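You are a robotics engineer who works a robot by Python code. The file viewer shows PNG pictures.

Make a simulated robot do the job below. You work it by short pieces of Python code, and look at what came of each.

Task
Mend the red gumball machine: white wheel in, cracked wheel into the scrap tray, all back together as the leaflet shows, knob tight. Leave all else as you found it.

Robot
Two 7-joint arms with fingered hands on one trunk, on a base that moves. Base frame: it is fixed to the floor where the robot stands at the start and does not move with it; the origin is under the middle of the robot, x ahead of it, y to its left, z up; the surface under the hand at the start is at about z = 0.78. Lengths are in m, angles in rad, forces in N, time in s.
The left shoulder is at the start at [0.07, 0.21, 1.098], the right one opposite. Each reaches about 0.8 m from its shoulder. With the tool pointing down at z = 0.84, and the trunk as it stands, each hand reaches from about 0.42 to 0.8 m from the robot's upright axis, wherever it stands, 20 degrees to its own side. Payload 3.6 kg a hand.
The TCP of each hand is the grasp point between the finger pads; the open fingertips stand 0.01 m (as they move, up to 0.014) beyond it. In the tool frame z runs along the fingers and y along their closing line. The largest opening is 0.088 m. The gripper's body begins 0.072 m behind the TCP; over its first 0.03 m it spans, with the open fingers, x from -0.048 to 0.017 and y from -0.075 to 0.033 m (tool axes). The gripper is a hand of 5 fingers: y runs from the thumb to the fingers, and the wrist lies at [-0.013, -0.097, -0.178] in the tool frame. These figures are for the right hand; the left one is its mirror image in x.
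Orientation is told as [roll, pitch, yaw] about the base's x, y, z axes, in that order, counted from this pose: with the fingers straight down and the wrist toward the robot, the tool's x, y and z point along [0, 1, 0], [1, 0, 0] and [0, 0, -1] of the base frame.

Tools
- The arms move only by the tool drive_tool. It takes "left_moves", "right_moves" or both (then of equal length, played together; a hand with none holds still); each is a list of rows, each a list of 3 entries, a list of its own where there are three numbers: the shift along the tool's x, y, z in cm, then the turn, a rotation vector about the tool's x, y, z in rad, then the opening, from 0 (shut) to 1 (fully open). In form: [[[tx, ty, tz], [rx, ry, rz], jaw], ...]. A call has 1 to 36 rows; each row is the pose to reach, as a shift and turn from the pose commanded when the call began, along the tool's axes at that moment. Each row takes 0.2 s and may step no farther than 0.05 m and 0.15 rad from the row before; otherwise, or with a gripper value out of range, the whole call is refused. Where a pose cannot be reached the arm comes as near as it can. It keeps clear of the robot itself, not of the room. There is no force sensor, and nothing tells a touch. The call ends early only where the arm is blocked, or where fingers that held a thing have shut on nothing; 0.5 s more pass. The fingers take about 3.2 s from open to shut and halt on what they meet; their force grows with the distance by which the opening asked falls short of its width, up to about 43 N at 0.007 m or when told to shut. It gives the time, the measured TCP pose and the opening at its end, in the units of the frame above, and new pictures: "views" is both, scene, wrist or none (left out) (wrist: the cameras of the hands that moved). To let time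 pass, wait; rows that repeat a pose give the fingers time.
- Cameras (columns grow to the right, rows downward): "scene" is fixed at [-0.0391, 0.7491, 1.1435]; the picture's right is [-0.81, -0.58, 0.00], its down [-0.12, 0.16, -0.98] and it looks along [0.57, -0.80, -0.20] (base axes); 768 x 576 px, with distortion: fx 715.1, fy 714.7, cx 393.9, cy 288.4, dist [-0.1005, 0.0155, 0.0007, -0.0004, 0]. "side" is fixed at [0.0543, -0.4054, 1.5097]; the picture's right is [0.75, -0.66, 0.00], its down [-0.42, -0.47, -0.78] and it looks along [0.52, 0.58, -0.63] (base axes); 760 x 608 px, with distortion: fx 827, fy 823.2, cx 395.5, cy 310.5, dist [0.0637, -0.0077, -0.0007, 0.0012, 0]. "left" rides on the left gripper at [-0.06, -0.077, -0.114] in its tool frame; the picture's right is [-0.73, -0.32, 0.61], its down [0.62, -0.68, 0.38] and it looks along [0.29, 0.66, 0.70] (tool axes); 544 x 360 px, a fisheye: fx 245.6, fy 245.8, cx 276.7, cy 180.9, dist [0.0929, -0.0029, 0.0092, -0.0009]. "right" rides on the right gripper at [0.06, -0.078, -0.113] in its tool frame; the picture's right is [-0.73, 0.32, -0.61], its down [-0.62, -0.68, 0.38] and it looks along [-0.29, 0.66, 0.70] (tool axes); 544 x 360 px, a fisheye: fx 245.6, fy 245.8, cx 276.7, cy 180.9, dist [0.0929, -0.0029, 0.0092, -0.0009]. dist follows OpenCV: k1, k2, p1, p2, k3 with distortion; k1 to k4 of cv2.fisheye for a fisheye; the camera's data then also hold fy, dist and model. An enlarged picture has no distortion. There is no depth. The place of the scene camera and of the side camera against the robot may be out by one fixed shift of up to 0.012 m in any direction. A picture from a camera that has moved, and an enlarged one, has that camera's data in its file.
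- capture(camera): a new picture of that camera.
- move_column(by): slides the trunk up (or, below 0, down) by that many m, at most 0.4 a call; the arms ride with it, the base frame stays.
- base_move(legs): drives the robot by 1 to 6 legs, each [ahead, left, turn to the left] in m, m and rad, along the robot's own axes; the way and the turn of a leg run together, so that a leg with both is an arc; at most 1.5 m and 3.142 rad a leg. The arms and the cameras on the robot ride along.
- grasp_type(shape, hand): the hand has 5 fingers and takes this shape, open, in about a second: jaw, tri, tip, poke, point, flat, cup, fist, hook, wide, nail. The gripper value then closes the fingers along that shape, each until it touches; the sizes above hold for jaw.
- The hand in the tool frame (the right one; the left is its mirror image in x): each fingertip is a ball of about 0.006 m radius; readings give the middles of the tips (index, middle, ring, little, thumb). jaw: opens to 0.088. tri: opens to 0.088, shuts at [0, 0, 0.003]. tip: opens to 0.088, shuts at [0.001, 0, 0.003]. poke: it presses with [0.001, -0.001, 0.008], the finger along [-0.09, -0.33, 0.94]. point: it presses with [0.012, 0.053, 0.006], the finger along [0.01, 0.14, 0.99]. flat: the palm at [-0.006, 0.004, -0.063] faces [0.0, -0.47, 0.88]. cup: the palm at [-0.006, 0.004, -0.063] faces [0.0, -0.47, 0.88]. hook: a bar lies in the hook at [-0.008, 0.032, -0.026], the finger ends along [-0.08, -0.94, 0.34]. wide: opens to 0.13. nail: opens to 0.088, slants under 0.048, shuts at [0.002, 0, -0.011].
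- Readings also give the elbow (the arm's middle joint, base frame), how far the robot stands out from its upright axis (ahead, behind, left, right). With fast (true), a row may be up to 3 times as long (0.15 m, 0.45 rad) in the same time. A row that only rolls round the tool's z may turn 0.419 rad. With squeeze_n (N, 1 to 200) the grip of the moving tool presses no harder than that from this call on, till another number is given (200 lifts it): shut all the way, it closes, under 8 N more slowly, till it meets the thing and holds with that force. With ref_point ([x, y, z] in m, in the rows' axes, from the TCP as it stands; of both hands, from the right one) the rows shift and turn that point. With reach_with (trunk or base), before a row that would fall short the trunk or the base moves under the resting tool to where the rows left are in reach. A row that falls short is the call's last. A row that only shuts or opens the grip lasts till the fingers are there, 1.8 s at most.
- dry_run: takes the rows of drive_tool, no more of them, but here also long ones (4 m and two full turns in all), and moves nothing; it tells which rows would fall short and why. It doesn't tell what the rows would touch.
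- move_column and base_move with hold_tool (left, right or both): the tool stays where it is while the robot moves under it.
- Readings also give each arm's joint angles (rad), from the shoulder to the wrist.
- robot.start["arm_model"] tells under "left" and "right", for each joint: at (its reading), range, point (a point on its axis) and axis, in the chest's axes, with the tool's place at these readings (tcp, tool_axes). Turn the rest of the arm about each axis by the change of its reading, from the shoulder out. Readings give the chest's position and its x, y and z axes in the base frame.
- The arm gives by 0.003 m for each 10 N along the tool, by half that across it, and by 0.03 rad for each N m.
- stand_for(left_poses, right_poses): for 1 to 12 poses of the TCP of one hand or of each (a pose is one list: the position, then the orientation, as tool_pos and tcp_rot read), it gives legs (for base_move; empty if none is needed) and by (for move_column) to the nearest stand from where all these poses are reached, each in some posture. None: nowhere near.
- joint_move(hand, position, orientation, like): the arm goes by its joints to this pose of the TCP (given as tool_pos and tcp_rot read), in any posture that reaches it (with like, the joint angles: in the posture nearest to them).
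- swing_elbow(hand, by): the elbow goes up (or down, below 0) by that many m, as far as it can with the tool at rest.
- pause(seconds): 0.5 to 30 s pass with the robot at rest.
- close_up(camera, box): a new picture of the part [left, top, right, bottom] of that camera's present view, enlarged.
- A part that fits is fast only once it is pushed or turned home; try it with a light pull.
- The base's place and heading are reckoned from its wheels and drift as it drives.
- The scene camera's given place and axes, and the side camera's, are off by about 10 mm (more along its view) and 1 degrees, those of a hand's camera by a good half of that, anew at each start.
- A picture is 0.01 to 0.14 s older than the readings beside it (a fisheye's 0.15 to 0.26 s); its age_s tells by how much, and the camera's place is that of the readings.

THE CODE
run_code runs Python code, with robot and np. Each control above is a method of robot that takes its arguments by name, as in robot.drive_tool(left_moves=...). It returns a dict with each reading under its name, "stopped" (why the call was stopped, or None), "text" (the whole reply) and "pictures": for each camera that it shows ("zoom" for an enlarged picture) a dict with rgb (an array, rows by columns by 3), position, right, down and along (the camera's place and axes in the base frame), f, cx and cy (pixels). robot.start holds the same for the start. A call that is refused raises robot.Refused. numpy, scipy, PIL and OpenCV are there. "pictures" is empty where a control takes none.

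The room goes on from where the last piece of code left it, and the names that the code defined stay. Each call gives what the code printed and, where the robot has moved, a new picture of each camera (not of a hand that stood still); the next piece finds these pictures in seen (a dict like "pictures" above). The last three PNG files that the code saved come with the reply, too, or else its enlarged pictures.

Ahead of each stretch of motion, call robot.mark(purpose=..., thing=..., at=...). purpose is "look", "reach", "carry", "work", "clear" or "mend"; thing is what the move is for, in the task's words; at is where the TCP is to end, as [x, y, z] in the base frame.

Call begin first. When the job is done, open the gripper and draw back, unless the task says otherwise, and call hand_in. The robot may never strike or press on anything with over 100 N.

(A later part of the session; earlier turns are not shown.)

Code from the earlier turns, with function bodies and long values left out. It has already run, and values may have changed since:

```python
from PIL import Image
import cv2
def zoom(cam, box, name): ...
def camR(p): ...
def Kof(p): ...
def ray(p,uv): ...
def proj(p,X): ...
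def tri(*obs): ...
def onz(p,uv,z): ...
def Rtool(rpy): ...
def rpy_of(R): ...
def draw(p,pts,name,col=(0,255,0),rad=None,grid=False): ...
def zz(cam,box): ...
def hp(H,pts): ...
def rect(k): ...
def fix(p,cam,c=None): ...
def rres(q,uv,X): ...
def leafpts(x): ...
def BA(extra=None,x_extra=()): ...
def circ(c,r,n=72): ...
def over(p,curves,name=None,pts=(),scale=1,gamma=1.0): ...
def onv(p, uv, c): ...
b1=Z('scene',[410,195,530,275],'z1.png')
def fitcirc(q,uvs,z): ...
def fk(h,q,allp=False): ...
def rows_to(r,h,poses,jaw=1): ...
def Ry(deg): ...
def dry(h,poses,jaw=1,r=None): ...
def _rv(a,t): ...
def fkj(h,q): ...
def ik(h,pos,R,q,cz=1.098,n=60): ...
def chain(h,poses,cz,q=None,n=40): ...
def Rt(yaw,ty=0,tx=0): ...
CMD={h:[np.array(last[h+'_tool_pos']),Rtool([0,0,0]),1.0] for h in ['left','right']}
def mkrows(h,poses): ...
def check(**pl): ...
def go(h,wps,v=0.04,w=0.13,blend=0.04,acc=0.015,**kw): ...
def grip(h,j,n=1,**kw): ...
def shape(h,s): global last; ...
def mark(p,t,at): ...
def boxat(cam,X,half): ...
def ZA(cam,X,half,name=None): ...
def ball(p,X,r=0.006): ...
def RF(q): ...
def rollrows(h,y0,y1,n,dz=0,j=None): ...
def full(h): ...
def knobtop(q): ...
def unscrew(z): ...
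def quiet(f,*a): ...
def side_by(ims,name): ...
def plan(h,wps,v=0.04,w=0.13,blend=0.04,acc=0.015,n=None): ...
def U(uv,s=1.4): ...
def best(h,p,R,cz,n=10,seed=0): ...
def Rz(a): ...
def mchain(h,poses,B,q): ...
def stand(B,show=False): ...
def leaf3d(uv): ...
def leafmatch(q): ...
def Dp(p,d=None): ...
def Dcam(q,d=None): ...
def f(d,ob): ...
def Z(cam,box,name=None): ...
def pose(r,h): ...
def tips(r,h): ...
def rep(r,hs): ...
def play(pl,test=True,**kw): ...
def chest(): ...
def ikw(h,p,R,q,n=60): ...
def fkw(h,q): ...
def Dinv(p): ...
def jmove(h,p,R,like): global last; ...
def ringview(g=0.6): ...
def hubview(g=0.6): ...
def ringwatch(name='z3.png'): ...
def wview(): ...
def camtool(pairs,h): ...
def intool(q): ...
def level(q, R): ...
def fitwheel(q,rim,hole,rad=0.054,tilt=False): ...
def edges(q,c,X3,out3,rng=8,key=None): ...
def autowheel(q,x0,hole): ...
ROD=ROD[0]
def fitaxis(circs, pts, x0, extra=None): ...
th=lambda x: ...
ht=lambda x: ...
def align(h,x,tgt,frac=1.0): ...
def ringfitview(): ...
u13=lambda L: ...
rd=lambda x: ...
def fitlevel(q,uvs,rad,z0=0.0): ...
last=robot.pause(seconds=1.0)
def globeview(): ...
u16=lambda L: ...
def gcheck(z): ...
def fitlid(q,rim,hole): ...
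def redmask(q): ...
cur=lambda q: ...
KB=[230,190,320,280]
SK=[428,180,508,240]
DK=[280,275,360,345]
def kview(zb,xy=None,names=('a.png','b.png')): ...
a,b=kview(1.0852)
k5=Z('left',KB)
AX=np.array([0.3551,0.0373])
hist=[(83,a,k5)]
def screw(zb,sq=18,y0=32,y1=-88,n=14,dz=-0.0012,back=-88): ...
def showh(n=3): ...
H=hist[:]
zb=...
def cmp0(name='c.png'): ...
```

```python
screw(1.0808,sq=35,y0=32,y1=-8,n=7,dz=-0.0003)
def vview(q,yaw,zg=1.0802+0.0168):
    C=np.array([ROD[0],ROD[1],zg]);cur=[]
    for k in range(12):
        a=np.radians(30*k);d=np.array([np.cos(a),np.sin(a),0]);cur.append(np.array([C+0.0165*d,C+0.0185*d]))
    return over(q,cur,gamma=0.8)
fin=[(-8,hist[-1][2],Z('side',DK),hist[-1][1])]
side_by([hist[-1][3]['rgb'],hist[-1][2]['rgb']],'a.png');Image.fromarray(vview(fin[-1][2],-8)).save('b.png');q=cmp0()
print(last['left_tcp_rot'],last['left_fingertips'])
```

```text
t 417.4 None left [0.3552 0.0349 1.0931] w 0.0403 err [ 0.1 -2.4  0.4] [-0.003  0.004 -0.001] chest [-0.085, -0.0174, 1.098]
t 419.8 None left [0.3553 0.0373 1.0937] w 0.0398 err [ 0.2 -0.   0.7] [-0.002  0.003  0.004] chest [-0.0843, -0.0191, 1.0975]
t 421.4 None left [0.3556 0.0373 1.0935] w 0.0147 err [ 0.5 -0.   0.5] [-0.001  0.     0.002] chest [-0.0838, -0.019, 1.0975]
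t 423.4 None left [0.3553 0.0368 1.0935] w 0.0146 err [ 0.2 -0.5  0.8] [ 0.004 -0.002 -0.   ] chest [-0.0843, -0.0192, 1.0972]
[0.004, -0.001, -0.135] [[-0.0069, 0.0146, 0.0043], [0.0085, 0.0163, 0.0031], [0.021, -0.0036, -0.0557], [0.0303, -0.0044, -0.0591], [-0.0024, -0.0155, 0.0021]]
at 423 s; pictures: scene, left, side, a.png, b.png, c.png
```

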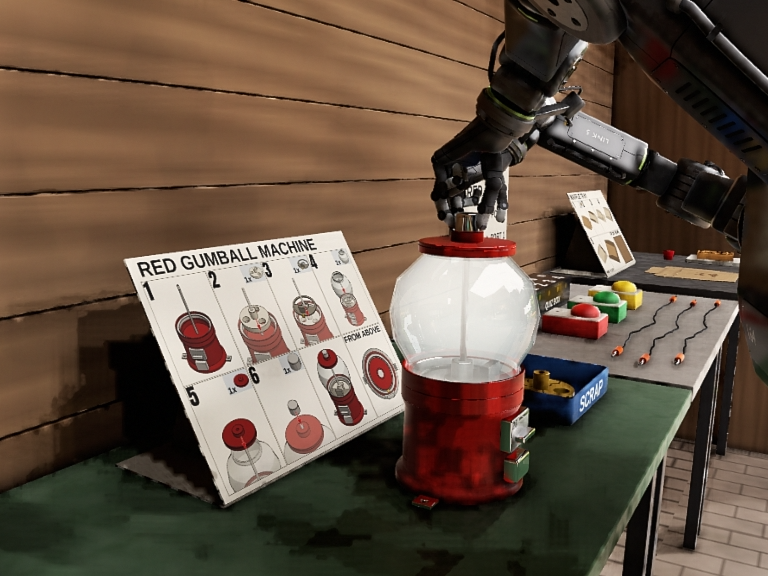

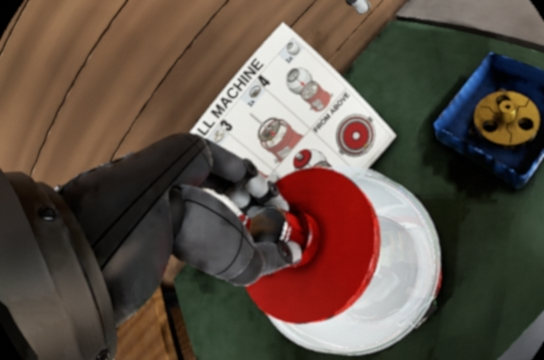

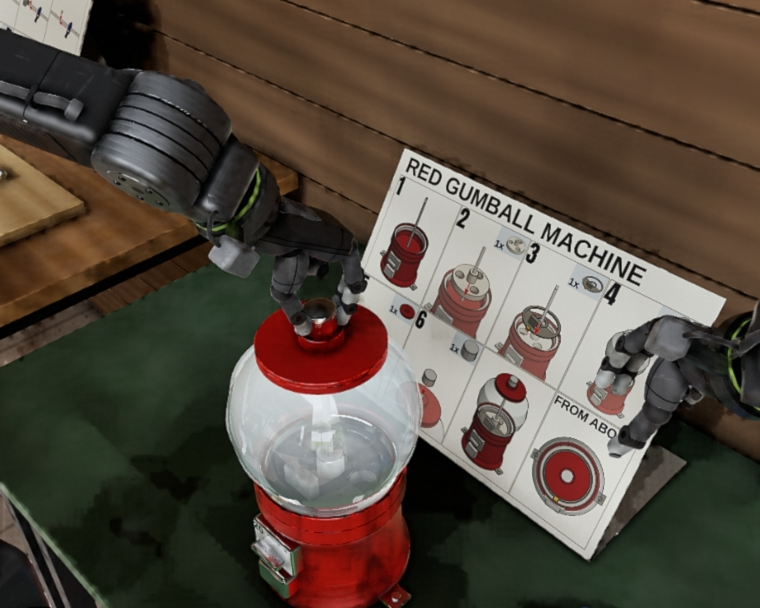

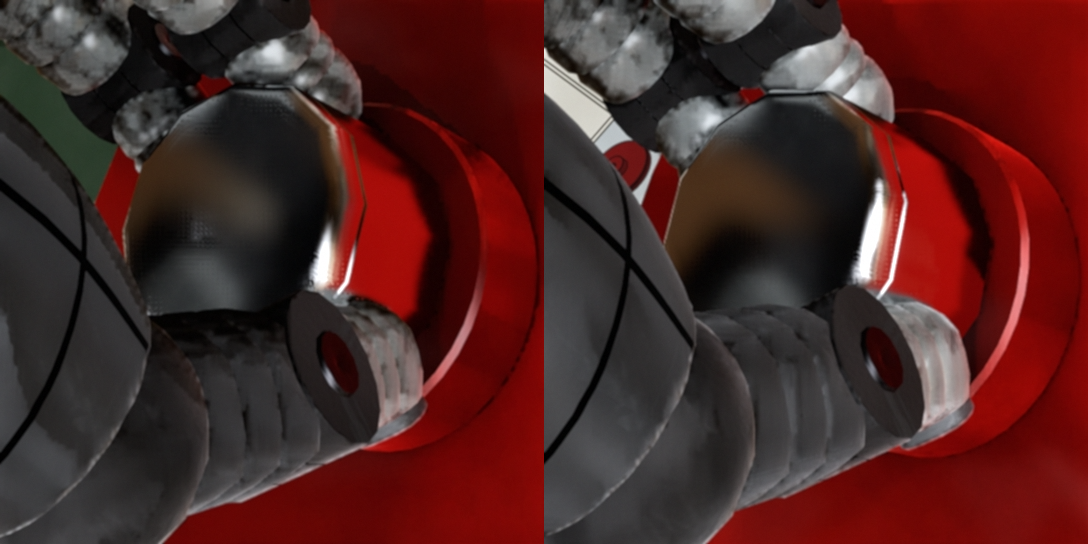

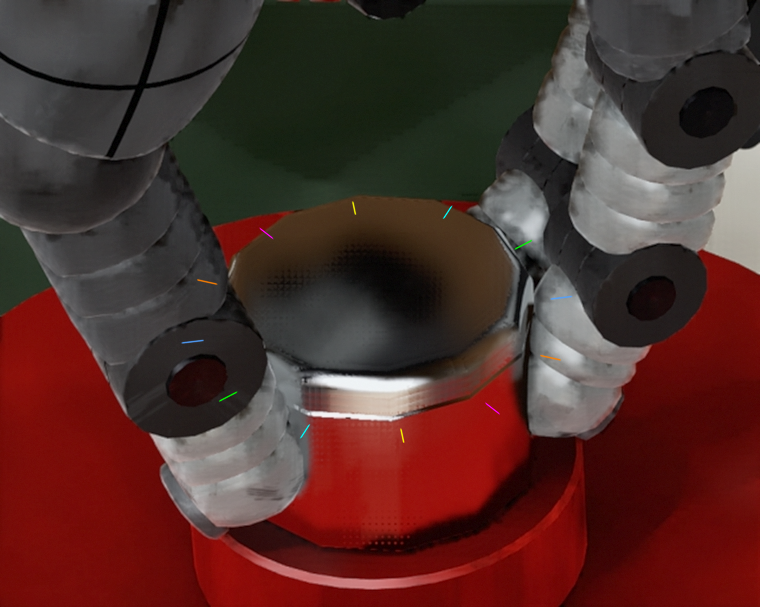

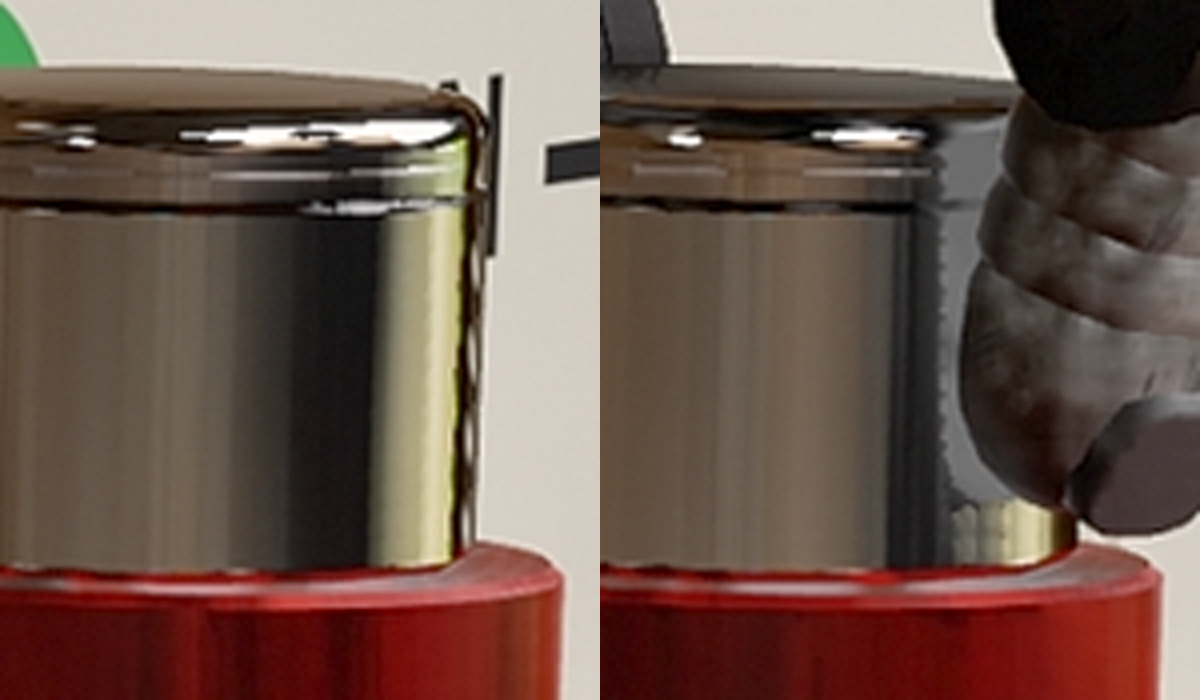

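```python
def more(y0,y1,n=4):
    mark('work','knob',CMD['left'][0])
    play({'left':rollrows('left',y0,y1,n,dz=-0.0001)})
    fin.append((y1,Z('left',KB),Z('side',DK),Z('scene',SK)))
    side_by([fin[-2][1]['rgb'],fin[-1][1]['rgb']],'a.png');side_by([vview(fin[-2][2],0),vview(fin[-1][2],0)],'b.png');q=cmp0()
    print(last['left_tcp_rot'],last['left_fingertips'])
more(-8,-32)
```

```text
t 424.8 None left [0.3546 0.036  1.0921] w 0.0145 err [-0.5 -1.3 -0.5] [0.002 0.001 0.002] chest [-0.0851, -0.0184, 1.0984]
[0.001, 0.002, -0.552] [[-0.0069, 0.0146, 0.0043], [0.0093, 0.0156, 0.0034], [0.021, -0.0036, -0.0557], [0.0303, -0.0044, -0.0591], [0.0004, -0.0151, 0.0017]]
at 425 s; pictures: scene, left, side, a.png, b.png, c.png
```

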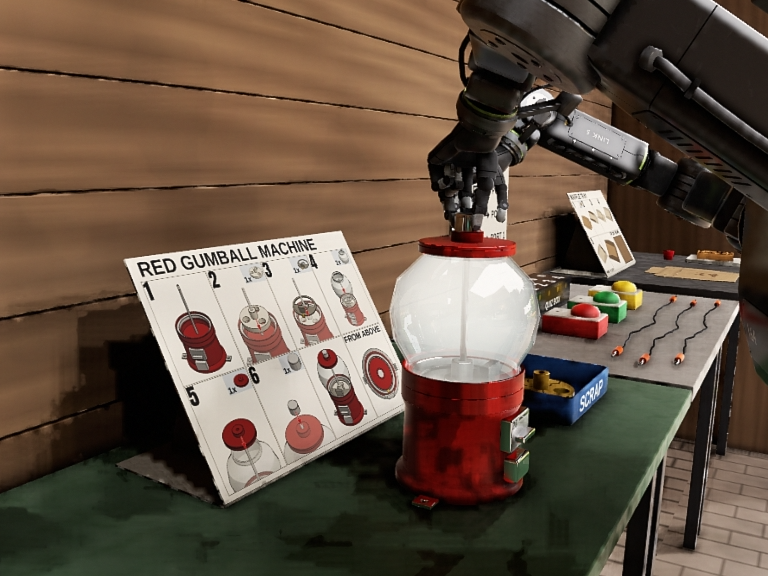

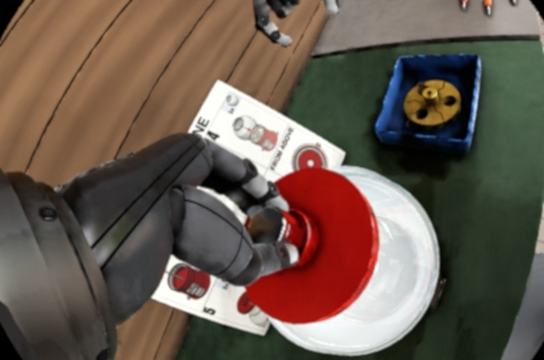

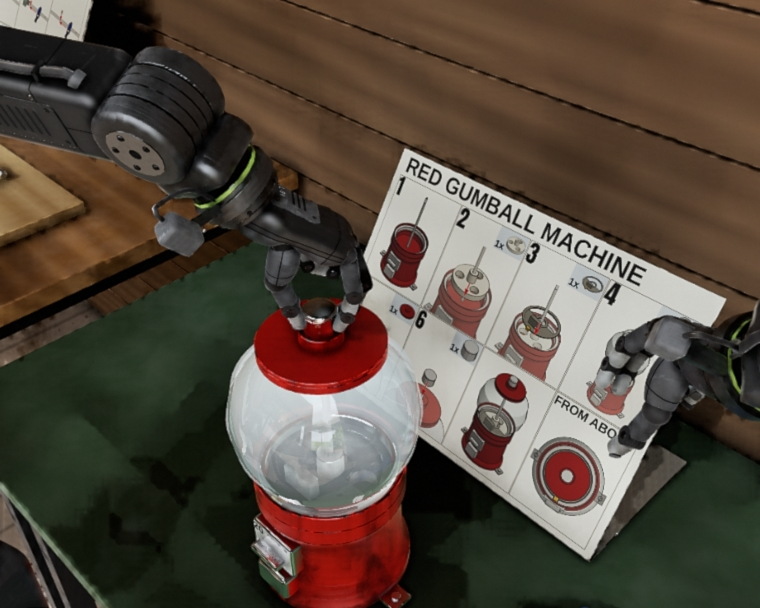

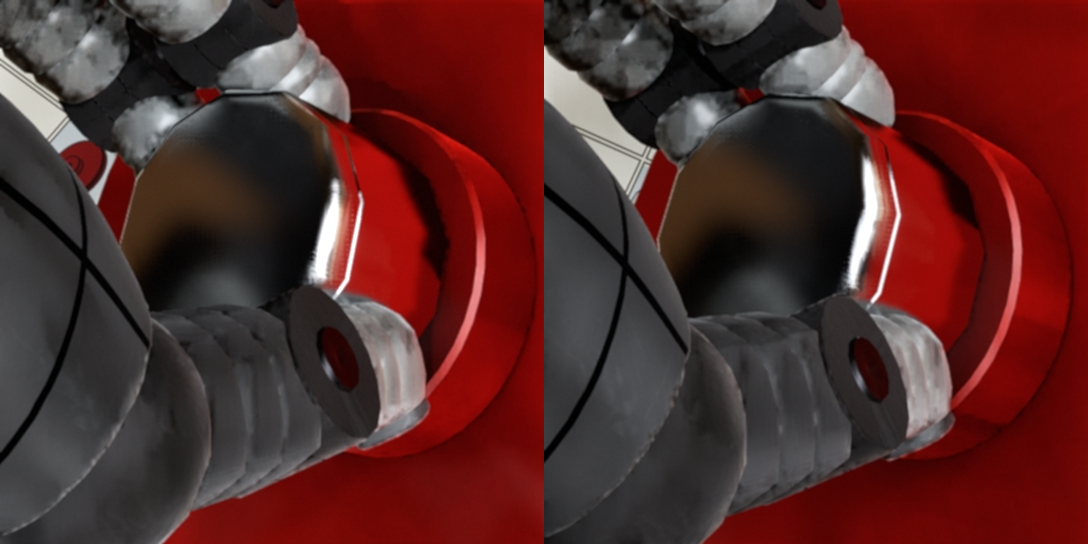

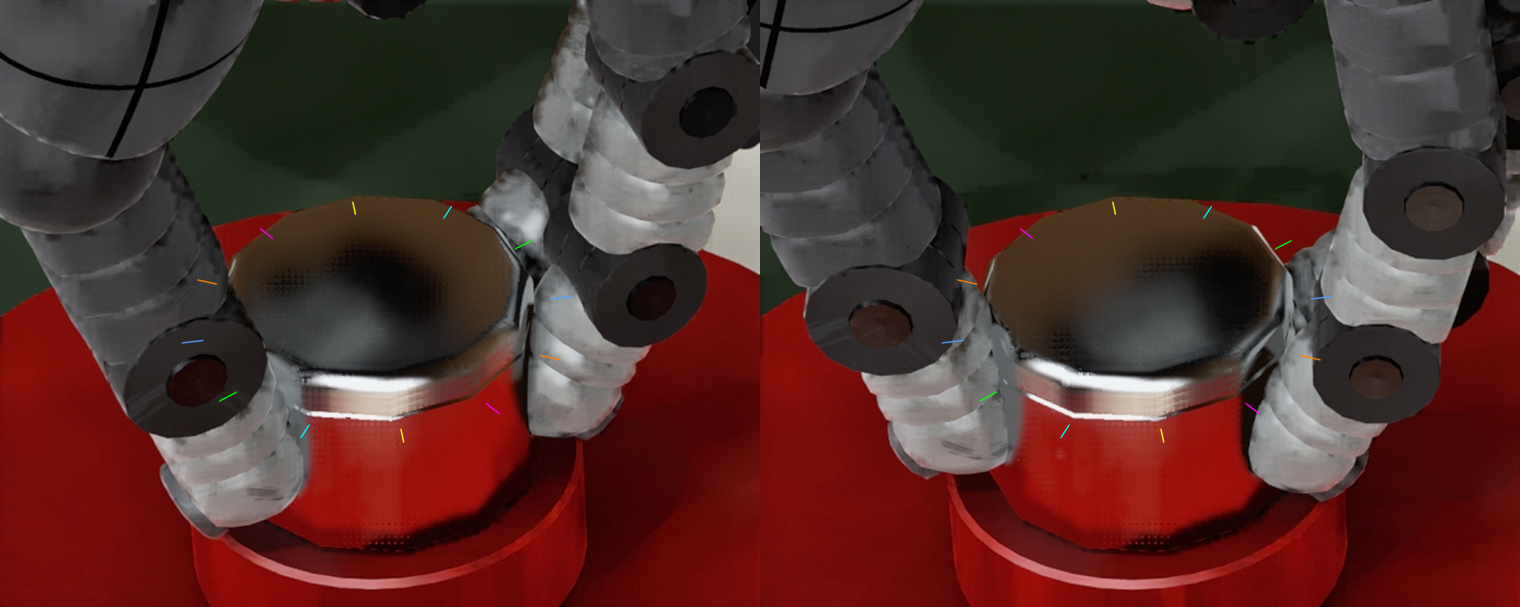

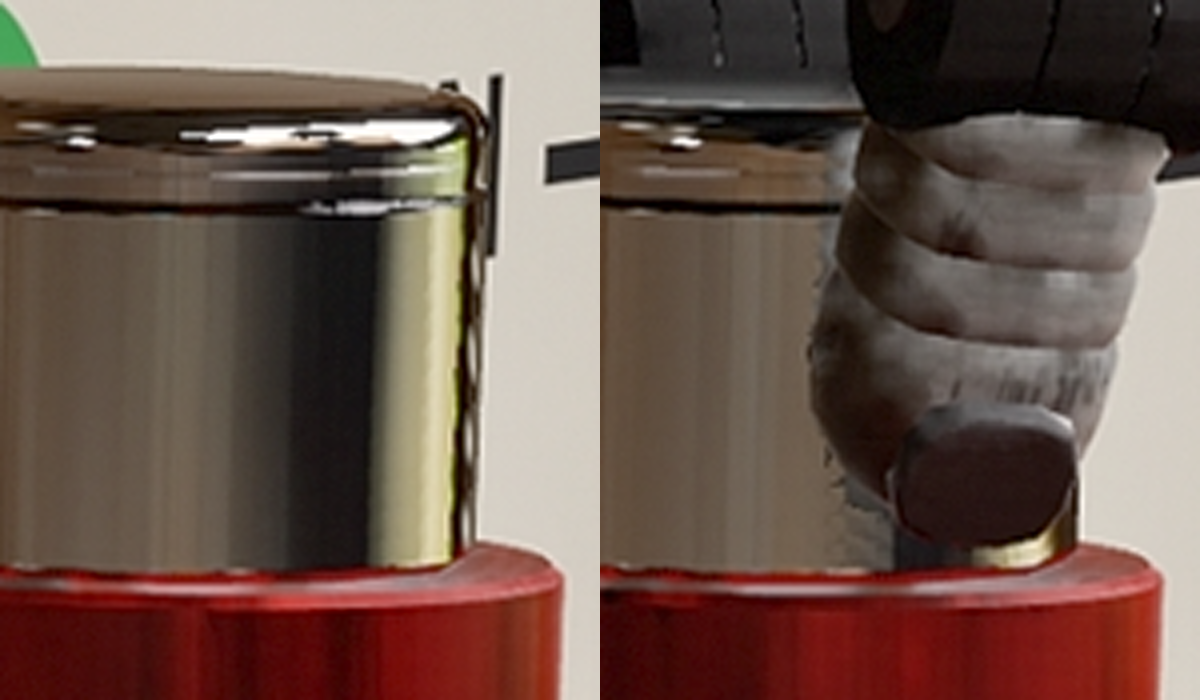

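```python
more(-32,-47,3)
```

```text
t 425.7 None left [0.3545 0.0364 1.092 ] w 0.0145 err [-0.6 -0.9 -0.5] [ 0.003 -0.004  0.003] chest [-0.0864, -0.0183, 1.0971]
[0.005, 0.0, -0.812] [[-0.0069, 0.0146, 0.0043], [0.0093, 0.0156, 0.0034], [0.021, -0.0036, -0.0557], [0.0303, -0.0044, -0.0591], [0.0004, -0.0151, 0.0017]]
at 426 s; pictures: scene, left, side, a.png, b.png, c.png
```

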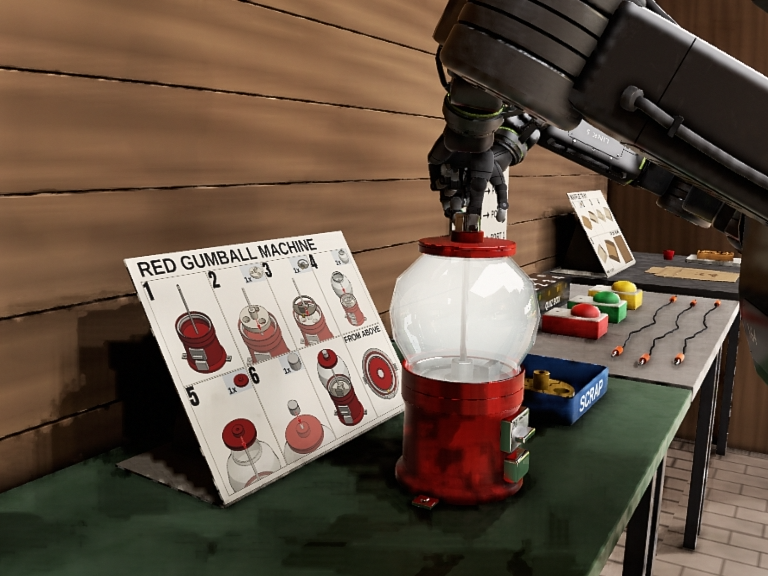

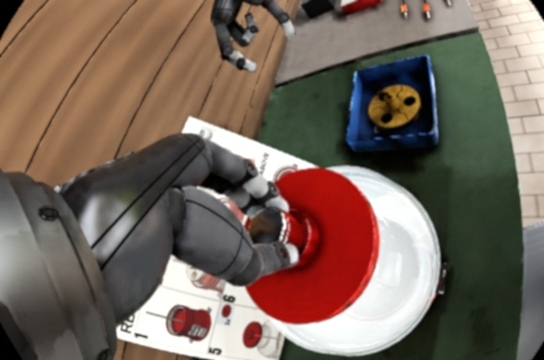

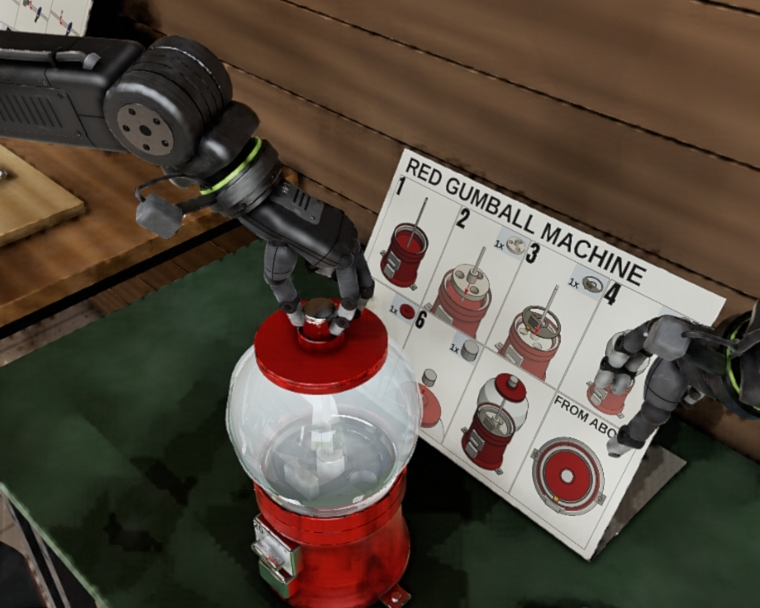

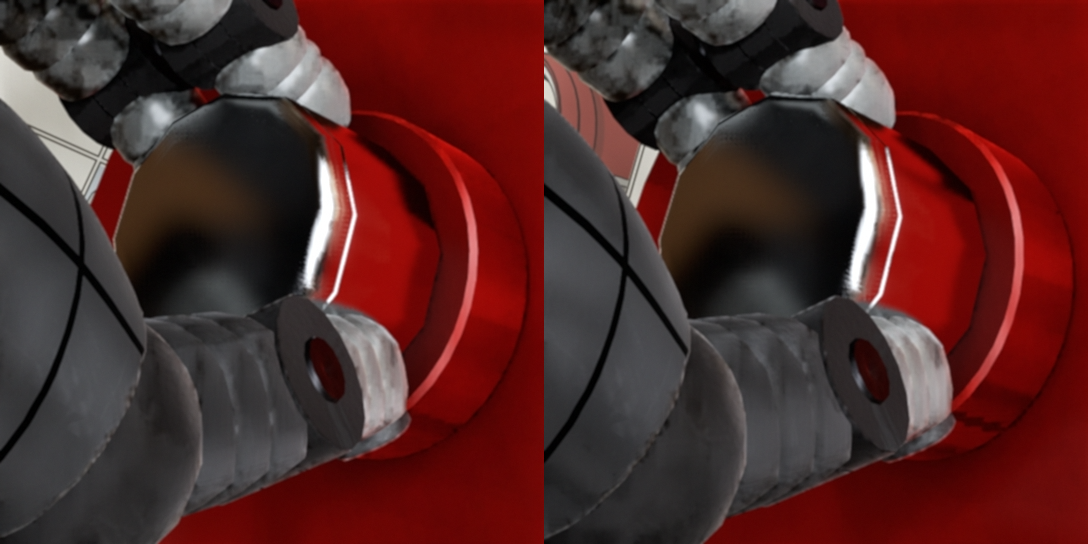

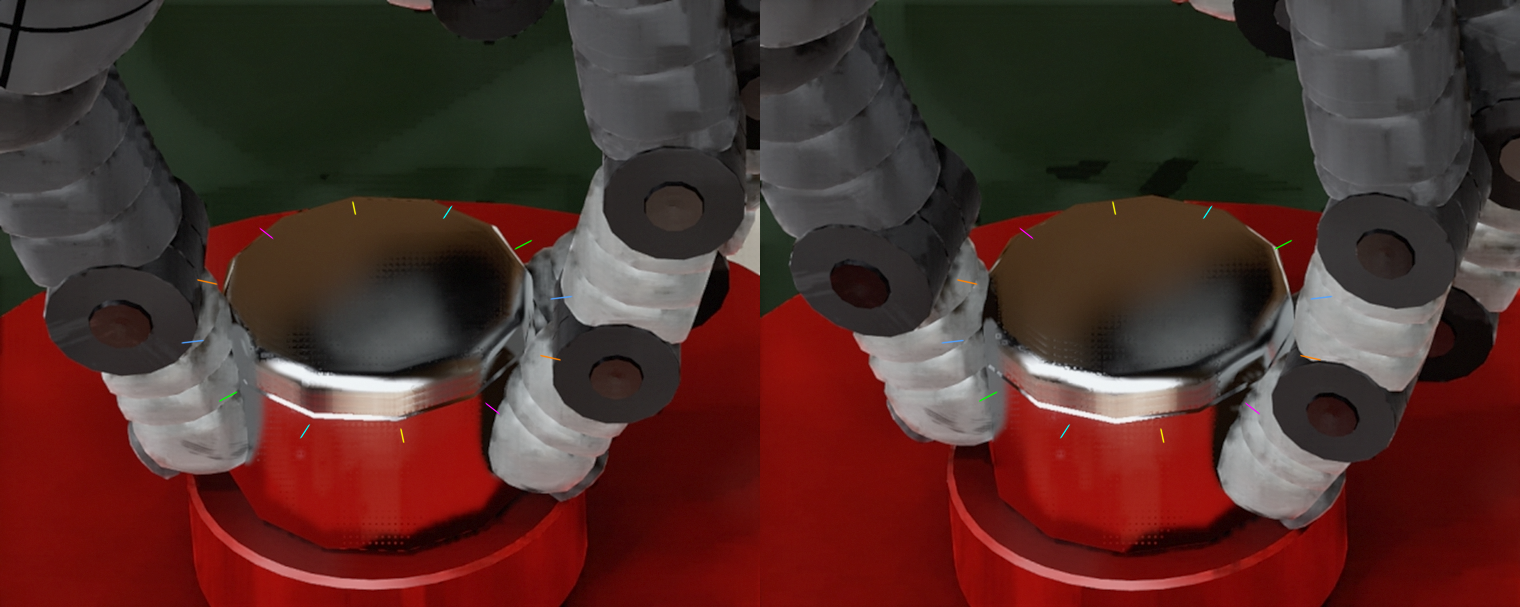

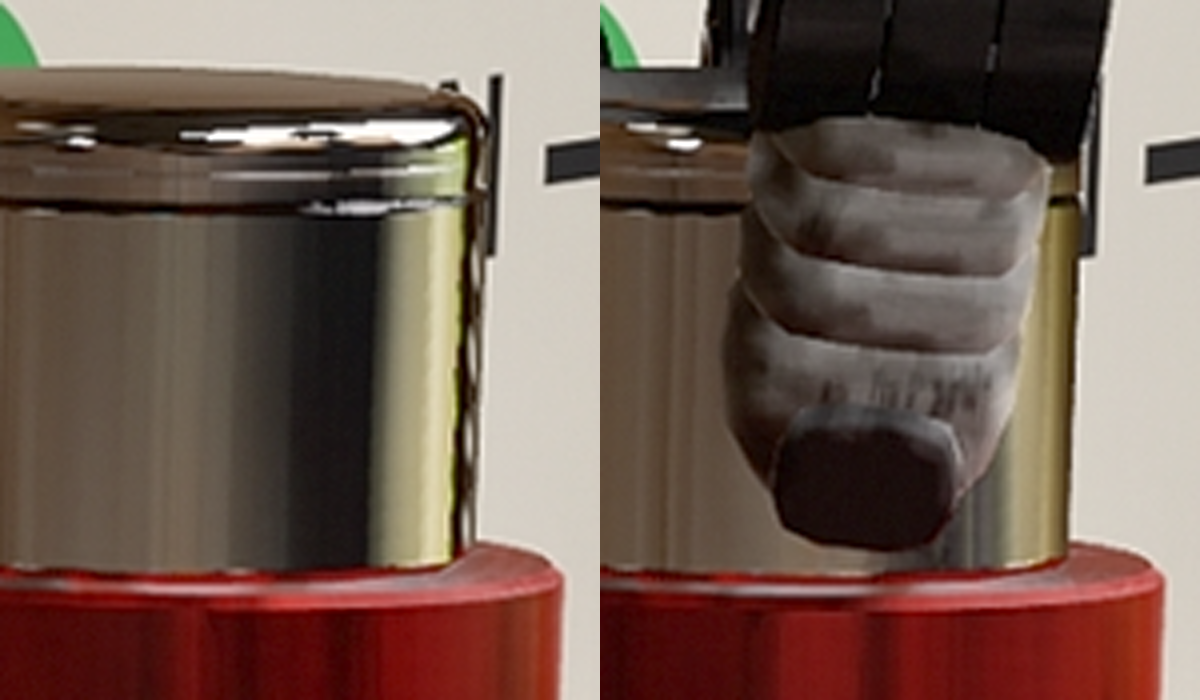

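```python
more(-47,-67,4)
```

```text
t 427.0 None left [0.3544 0.0377 1.0935] w 0.0145 err [-0.7  0.4  1.1] [-0.     0.001 -0.001] chest [-0.0864, -0.0184, 1.0971]
[-0.001, 0.0, -1.166] [[-0.0069, 0.0146, 0.0043], [0.0093, 0.0156, 0.0034], [0.021, -0.0036, -0.0557], [0.0303, -0.0044, -0.0591], [0.0004, -0.0151, 0.0017]]
at 427 s; pictures: scene, left, side, a.png, b.png, c.png
```

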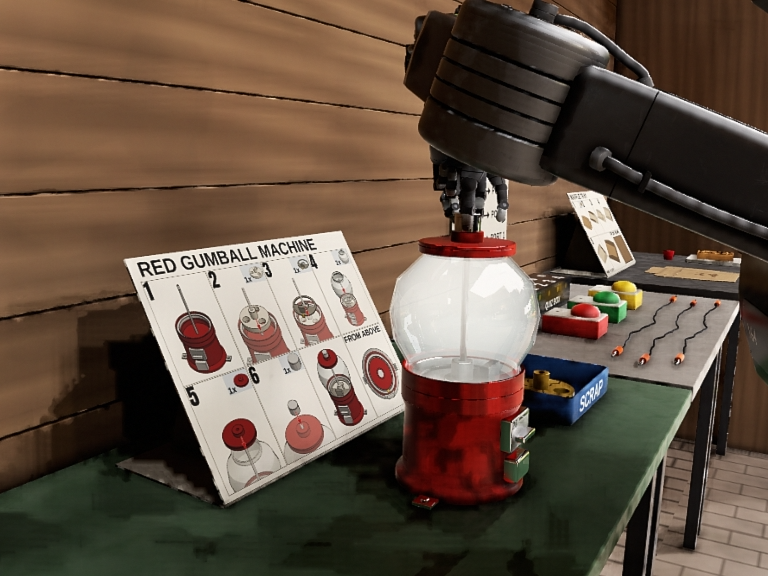

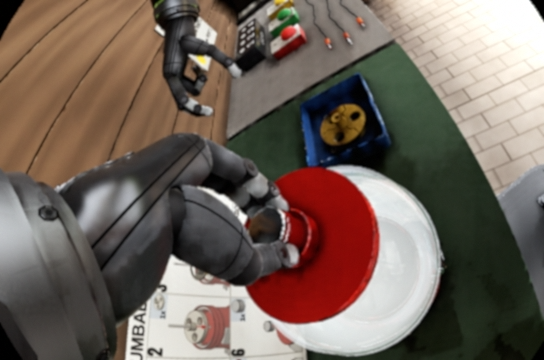

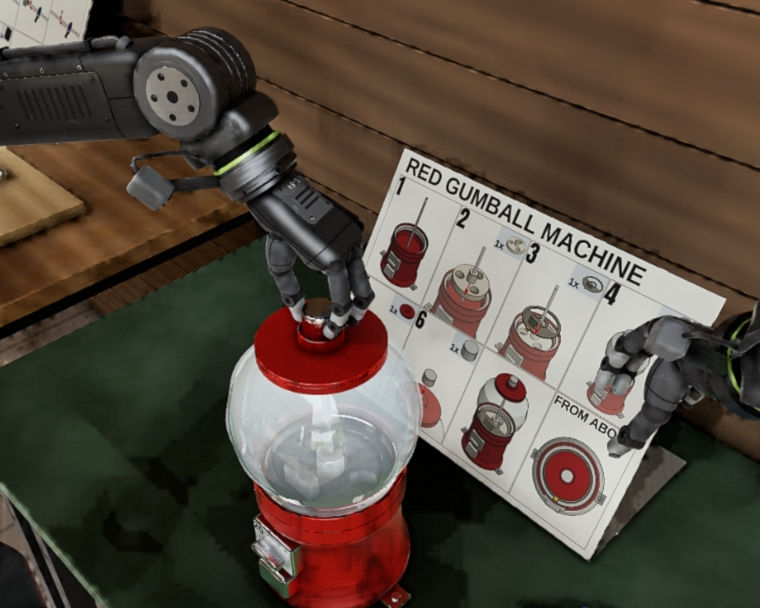

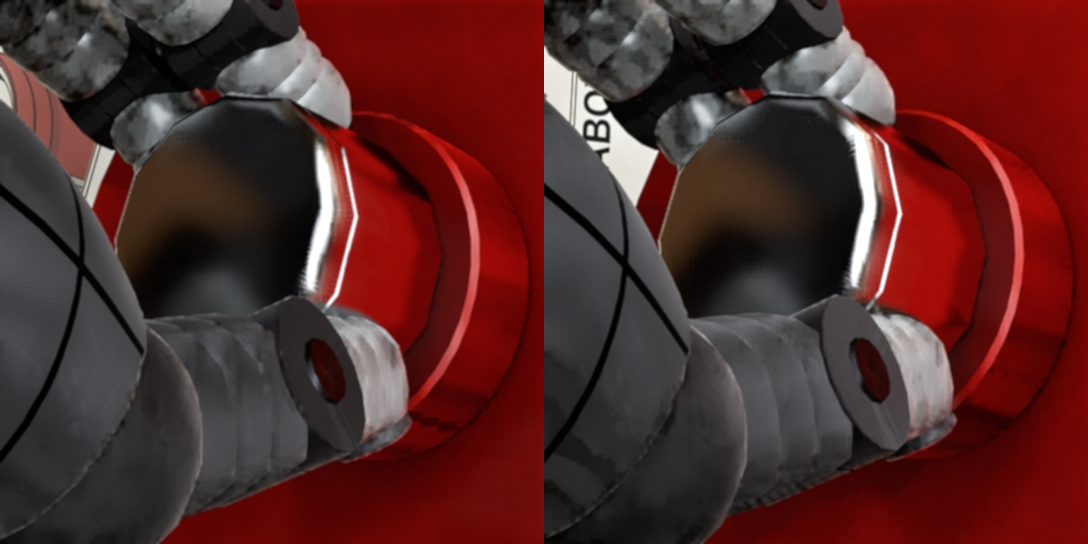

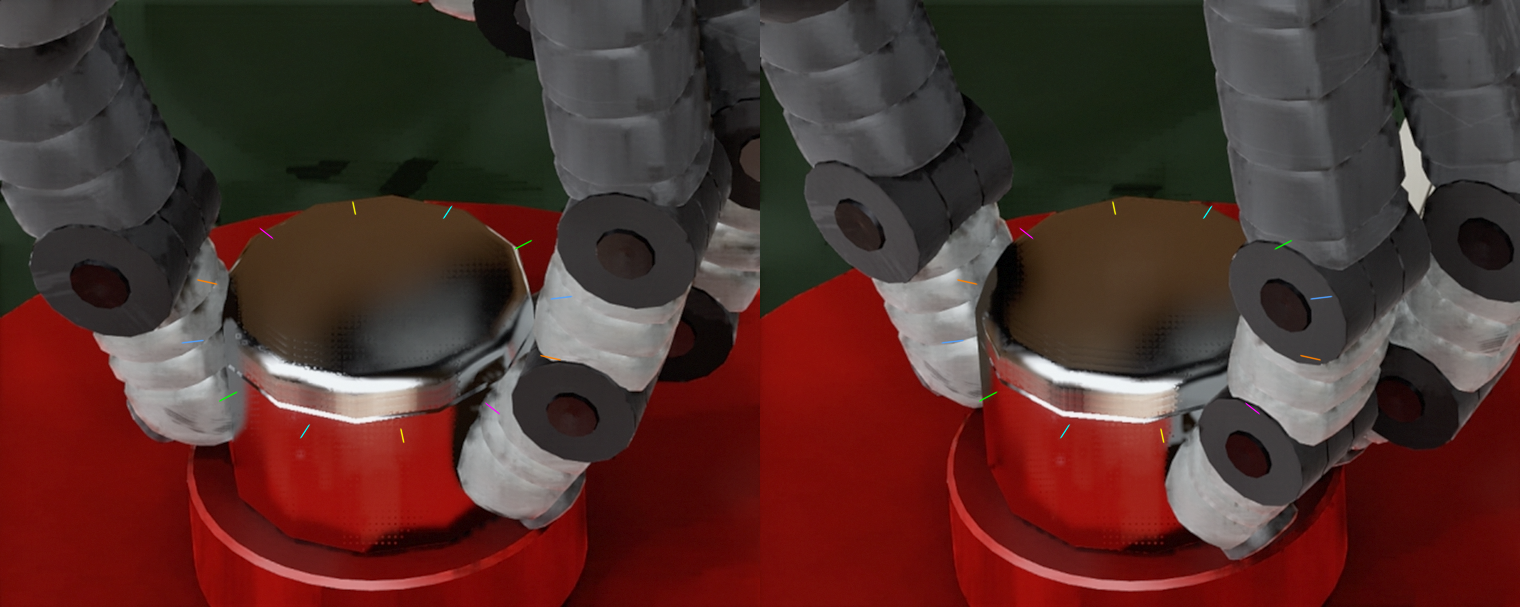

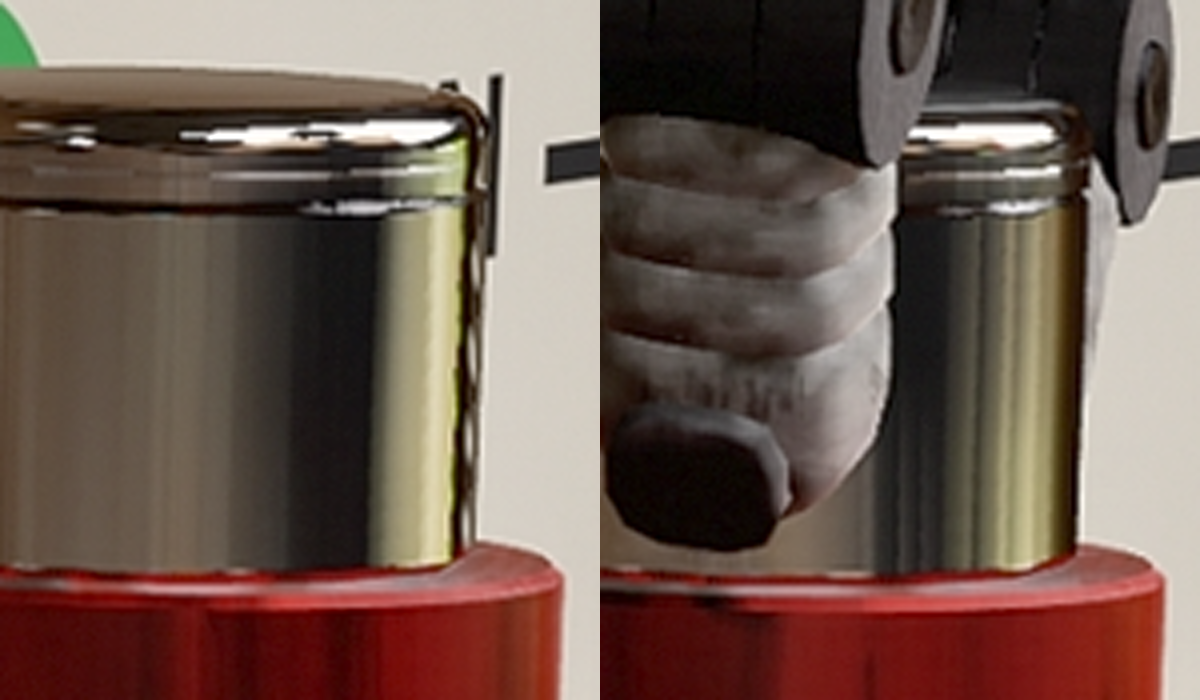

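```python
more(-67,-92,5)
```

```text
t 428.4 None left [0.354  0.0364 1.0933] w 0.0147 err [-1.1 -0.9  1. ] [-0.005  0.003  0.008] chest [-0.0857, -0.0183, 1.0981]
[-0.003, -0.005, -1.593] [[-0.0069, 0.0146, 0.0043], [0.0077, 0.0158, 0.0037], [0.021, -0.0036, -0.0557], [0.0303, -0.0044, -0.0591], [0.0006, -0.0176, 0.0026]]
at 428 s; pictures: scene, left, side, a.png, b.png, c.png
```

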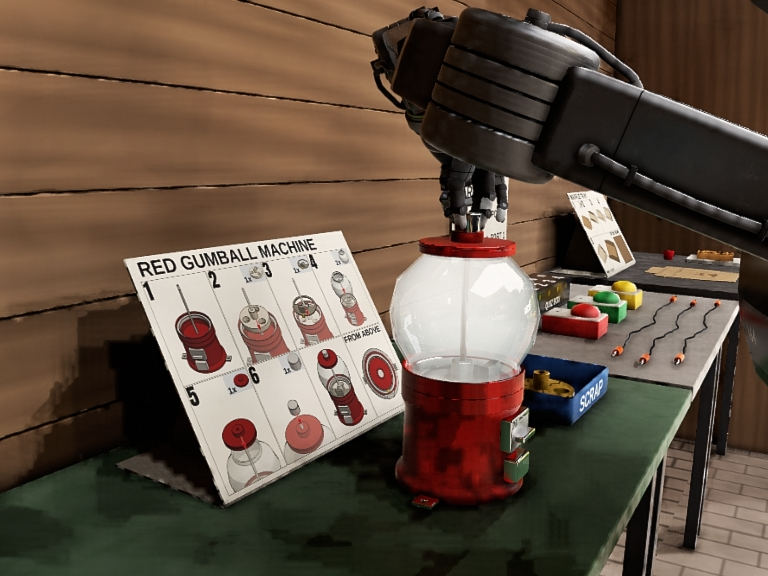

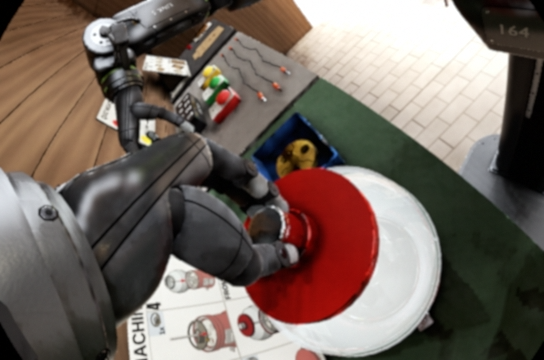

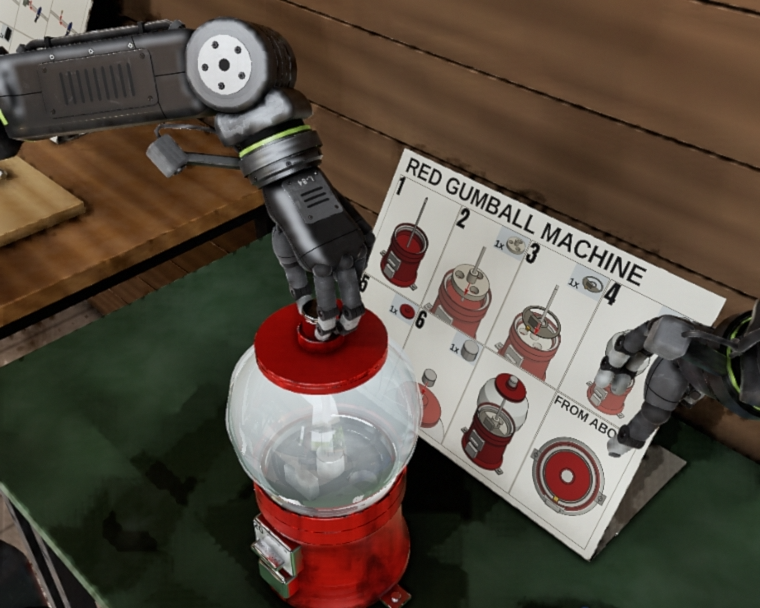

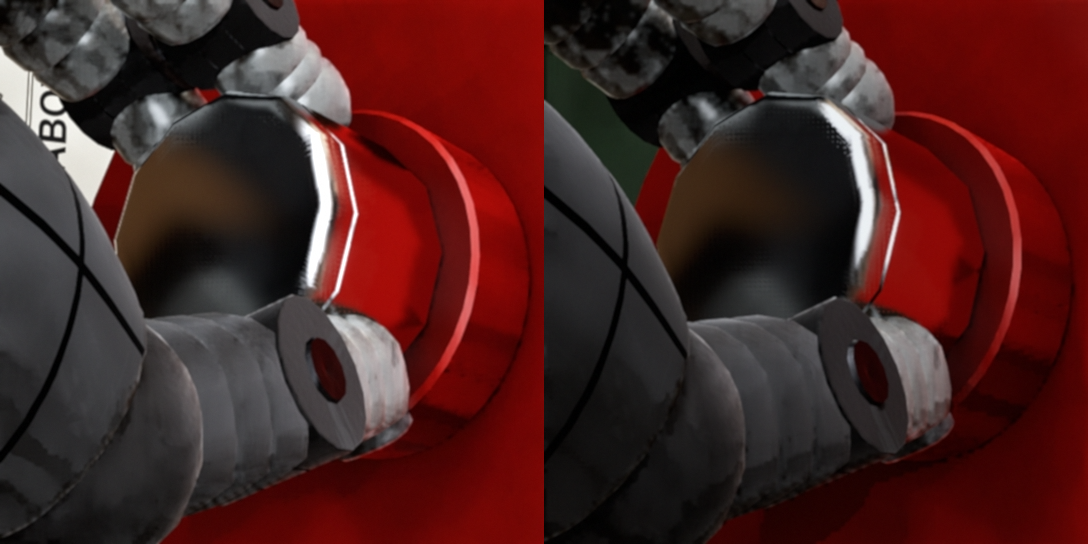

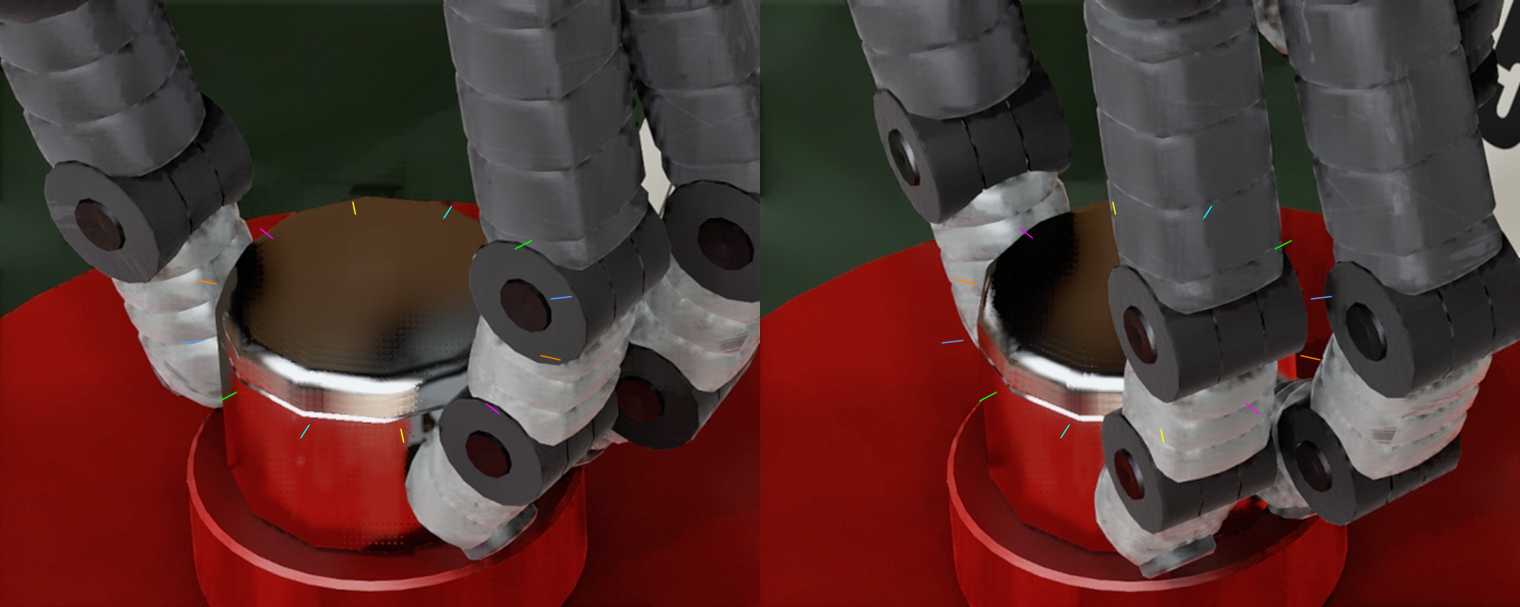

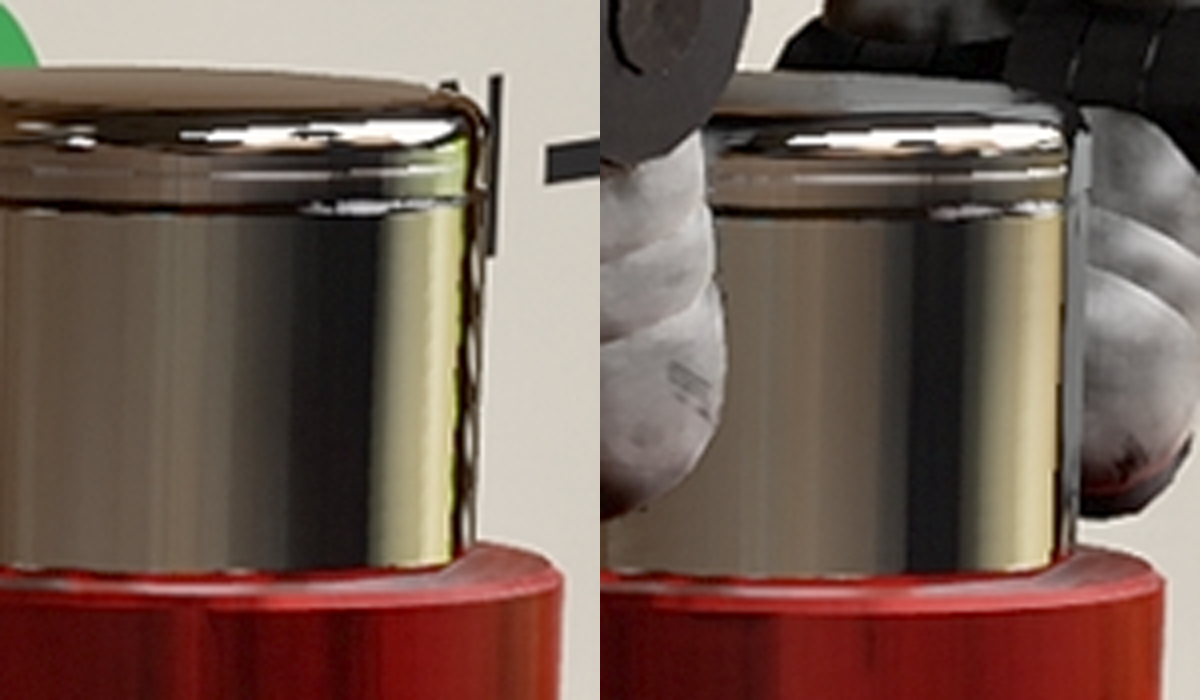

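```python
def edge(q,x0,x1,y0,y1,ch=2):
    im=q['rgb'][y0:y1,x0:x1,ch].astype(float);a=im[:4].mean(0);b=im[-4:].mean(0)
    return y0+np.clip((im-b)/(a-b),-0.2,1.2).sum(0).mean()
q=fin[-1][3];im=q['rgb'].copy()
boxes=[(505,525,474,498),(222,245,470,496),(20,120,535,562),(640,700,545,572)]
for x0,x1,y0,y1 in boxes: cv2.rectangle(im,(x0,y0),(x1,y1),(0,255,0),1)
Image.fromarray(im).save('a.png')
for nm,q in [(h_[0],h_[1]) for h_ in hist[-5:-1]]+[(f[0],f[3]) for f in fin]:
    print(nm,[round(edge(q,*b_,ch=1)/8.4,3) for b_ in boxes])
q=Z('scene',[410,195,530,275]);d=np.clip(128+2*(q['rgb'].astype(int)-b1['rgb'].astype(int)),0,255).astype(np.uint8);Image.fromarray(cv2.resize(d,None,fx=1.5,fy=1.5)).save('b.png')
side_by([b1['rgb'],q['rgb']],'c.png')
```

```text
1043 [np.float64(57.902), np.float64(57.346), np.float64(64.978), np.float64(66.442)]
1163 [np.float64(57.893), np.float64(57.337), np.float64(64.986), np.float64(66.443)]
code120:3: RuntimeWarning: divide by zero encountered in divide
  return y0+np.clip((im-b)/(a-b),-0.2,1.2).sum(0).mean()
1283 [np.float64(57.894), np.float64(57.355), np.float64(64.977), np.float64(66.441)]
1403 [np.float64(57.894), np.float64(57.348), np.float64(64.978), np.float64(66.447)]
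-8 [np.float64(57.115), np.float64(57.376), np.float64(64.952), np.float64(66.435)]
-32 [np.float64(57.916), np.float64(57.38), np.float64(64.966), np.float64(66.468)]
-47 [np.float64(57.935), np.float64(57.427), np.float64(64.981), np.float64(66.499)]
-67 [np.float64(57.977), np.float64(57.471), np.float64(65.021), np.float64(66.507)]
-92 [np.float64(58.085), np.float64(57.5), np.float64(65.075), np.float64(66.538)]
at 428 s; pictures: a.png, b.png, c.png
```

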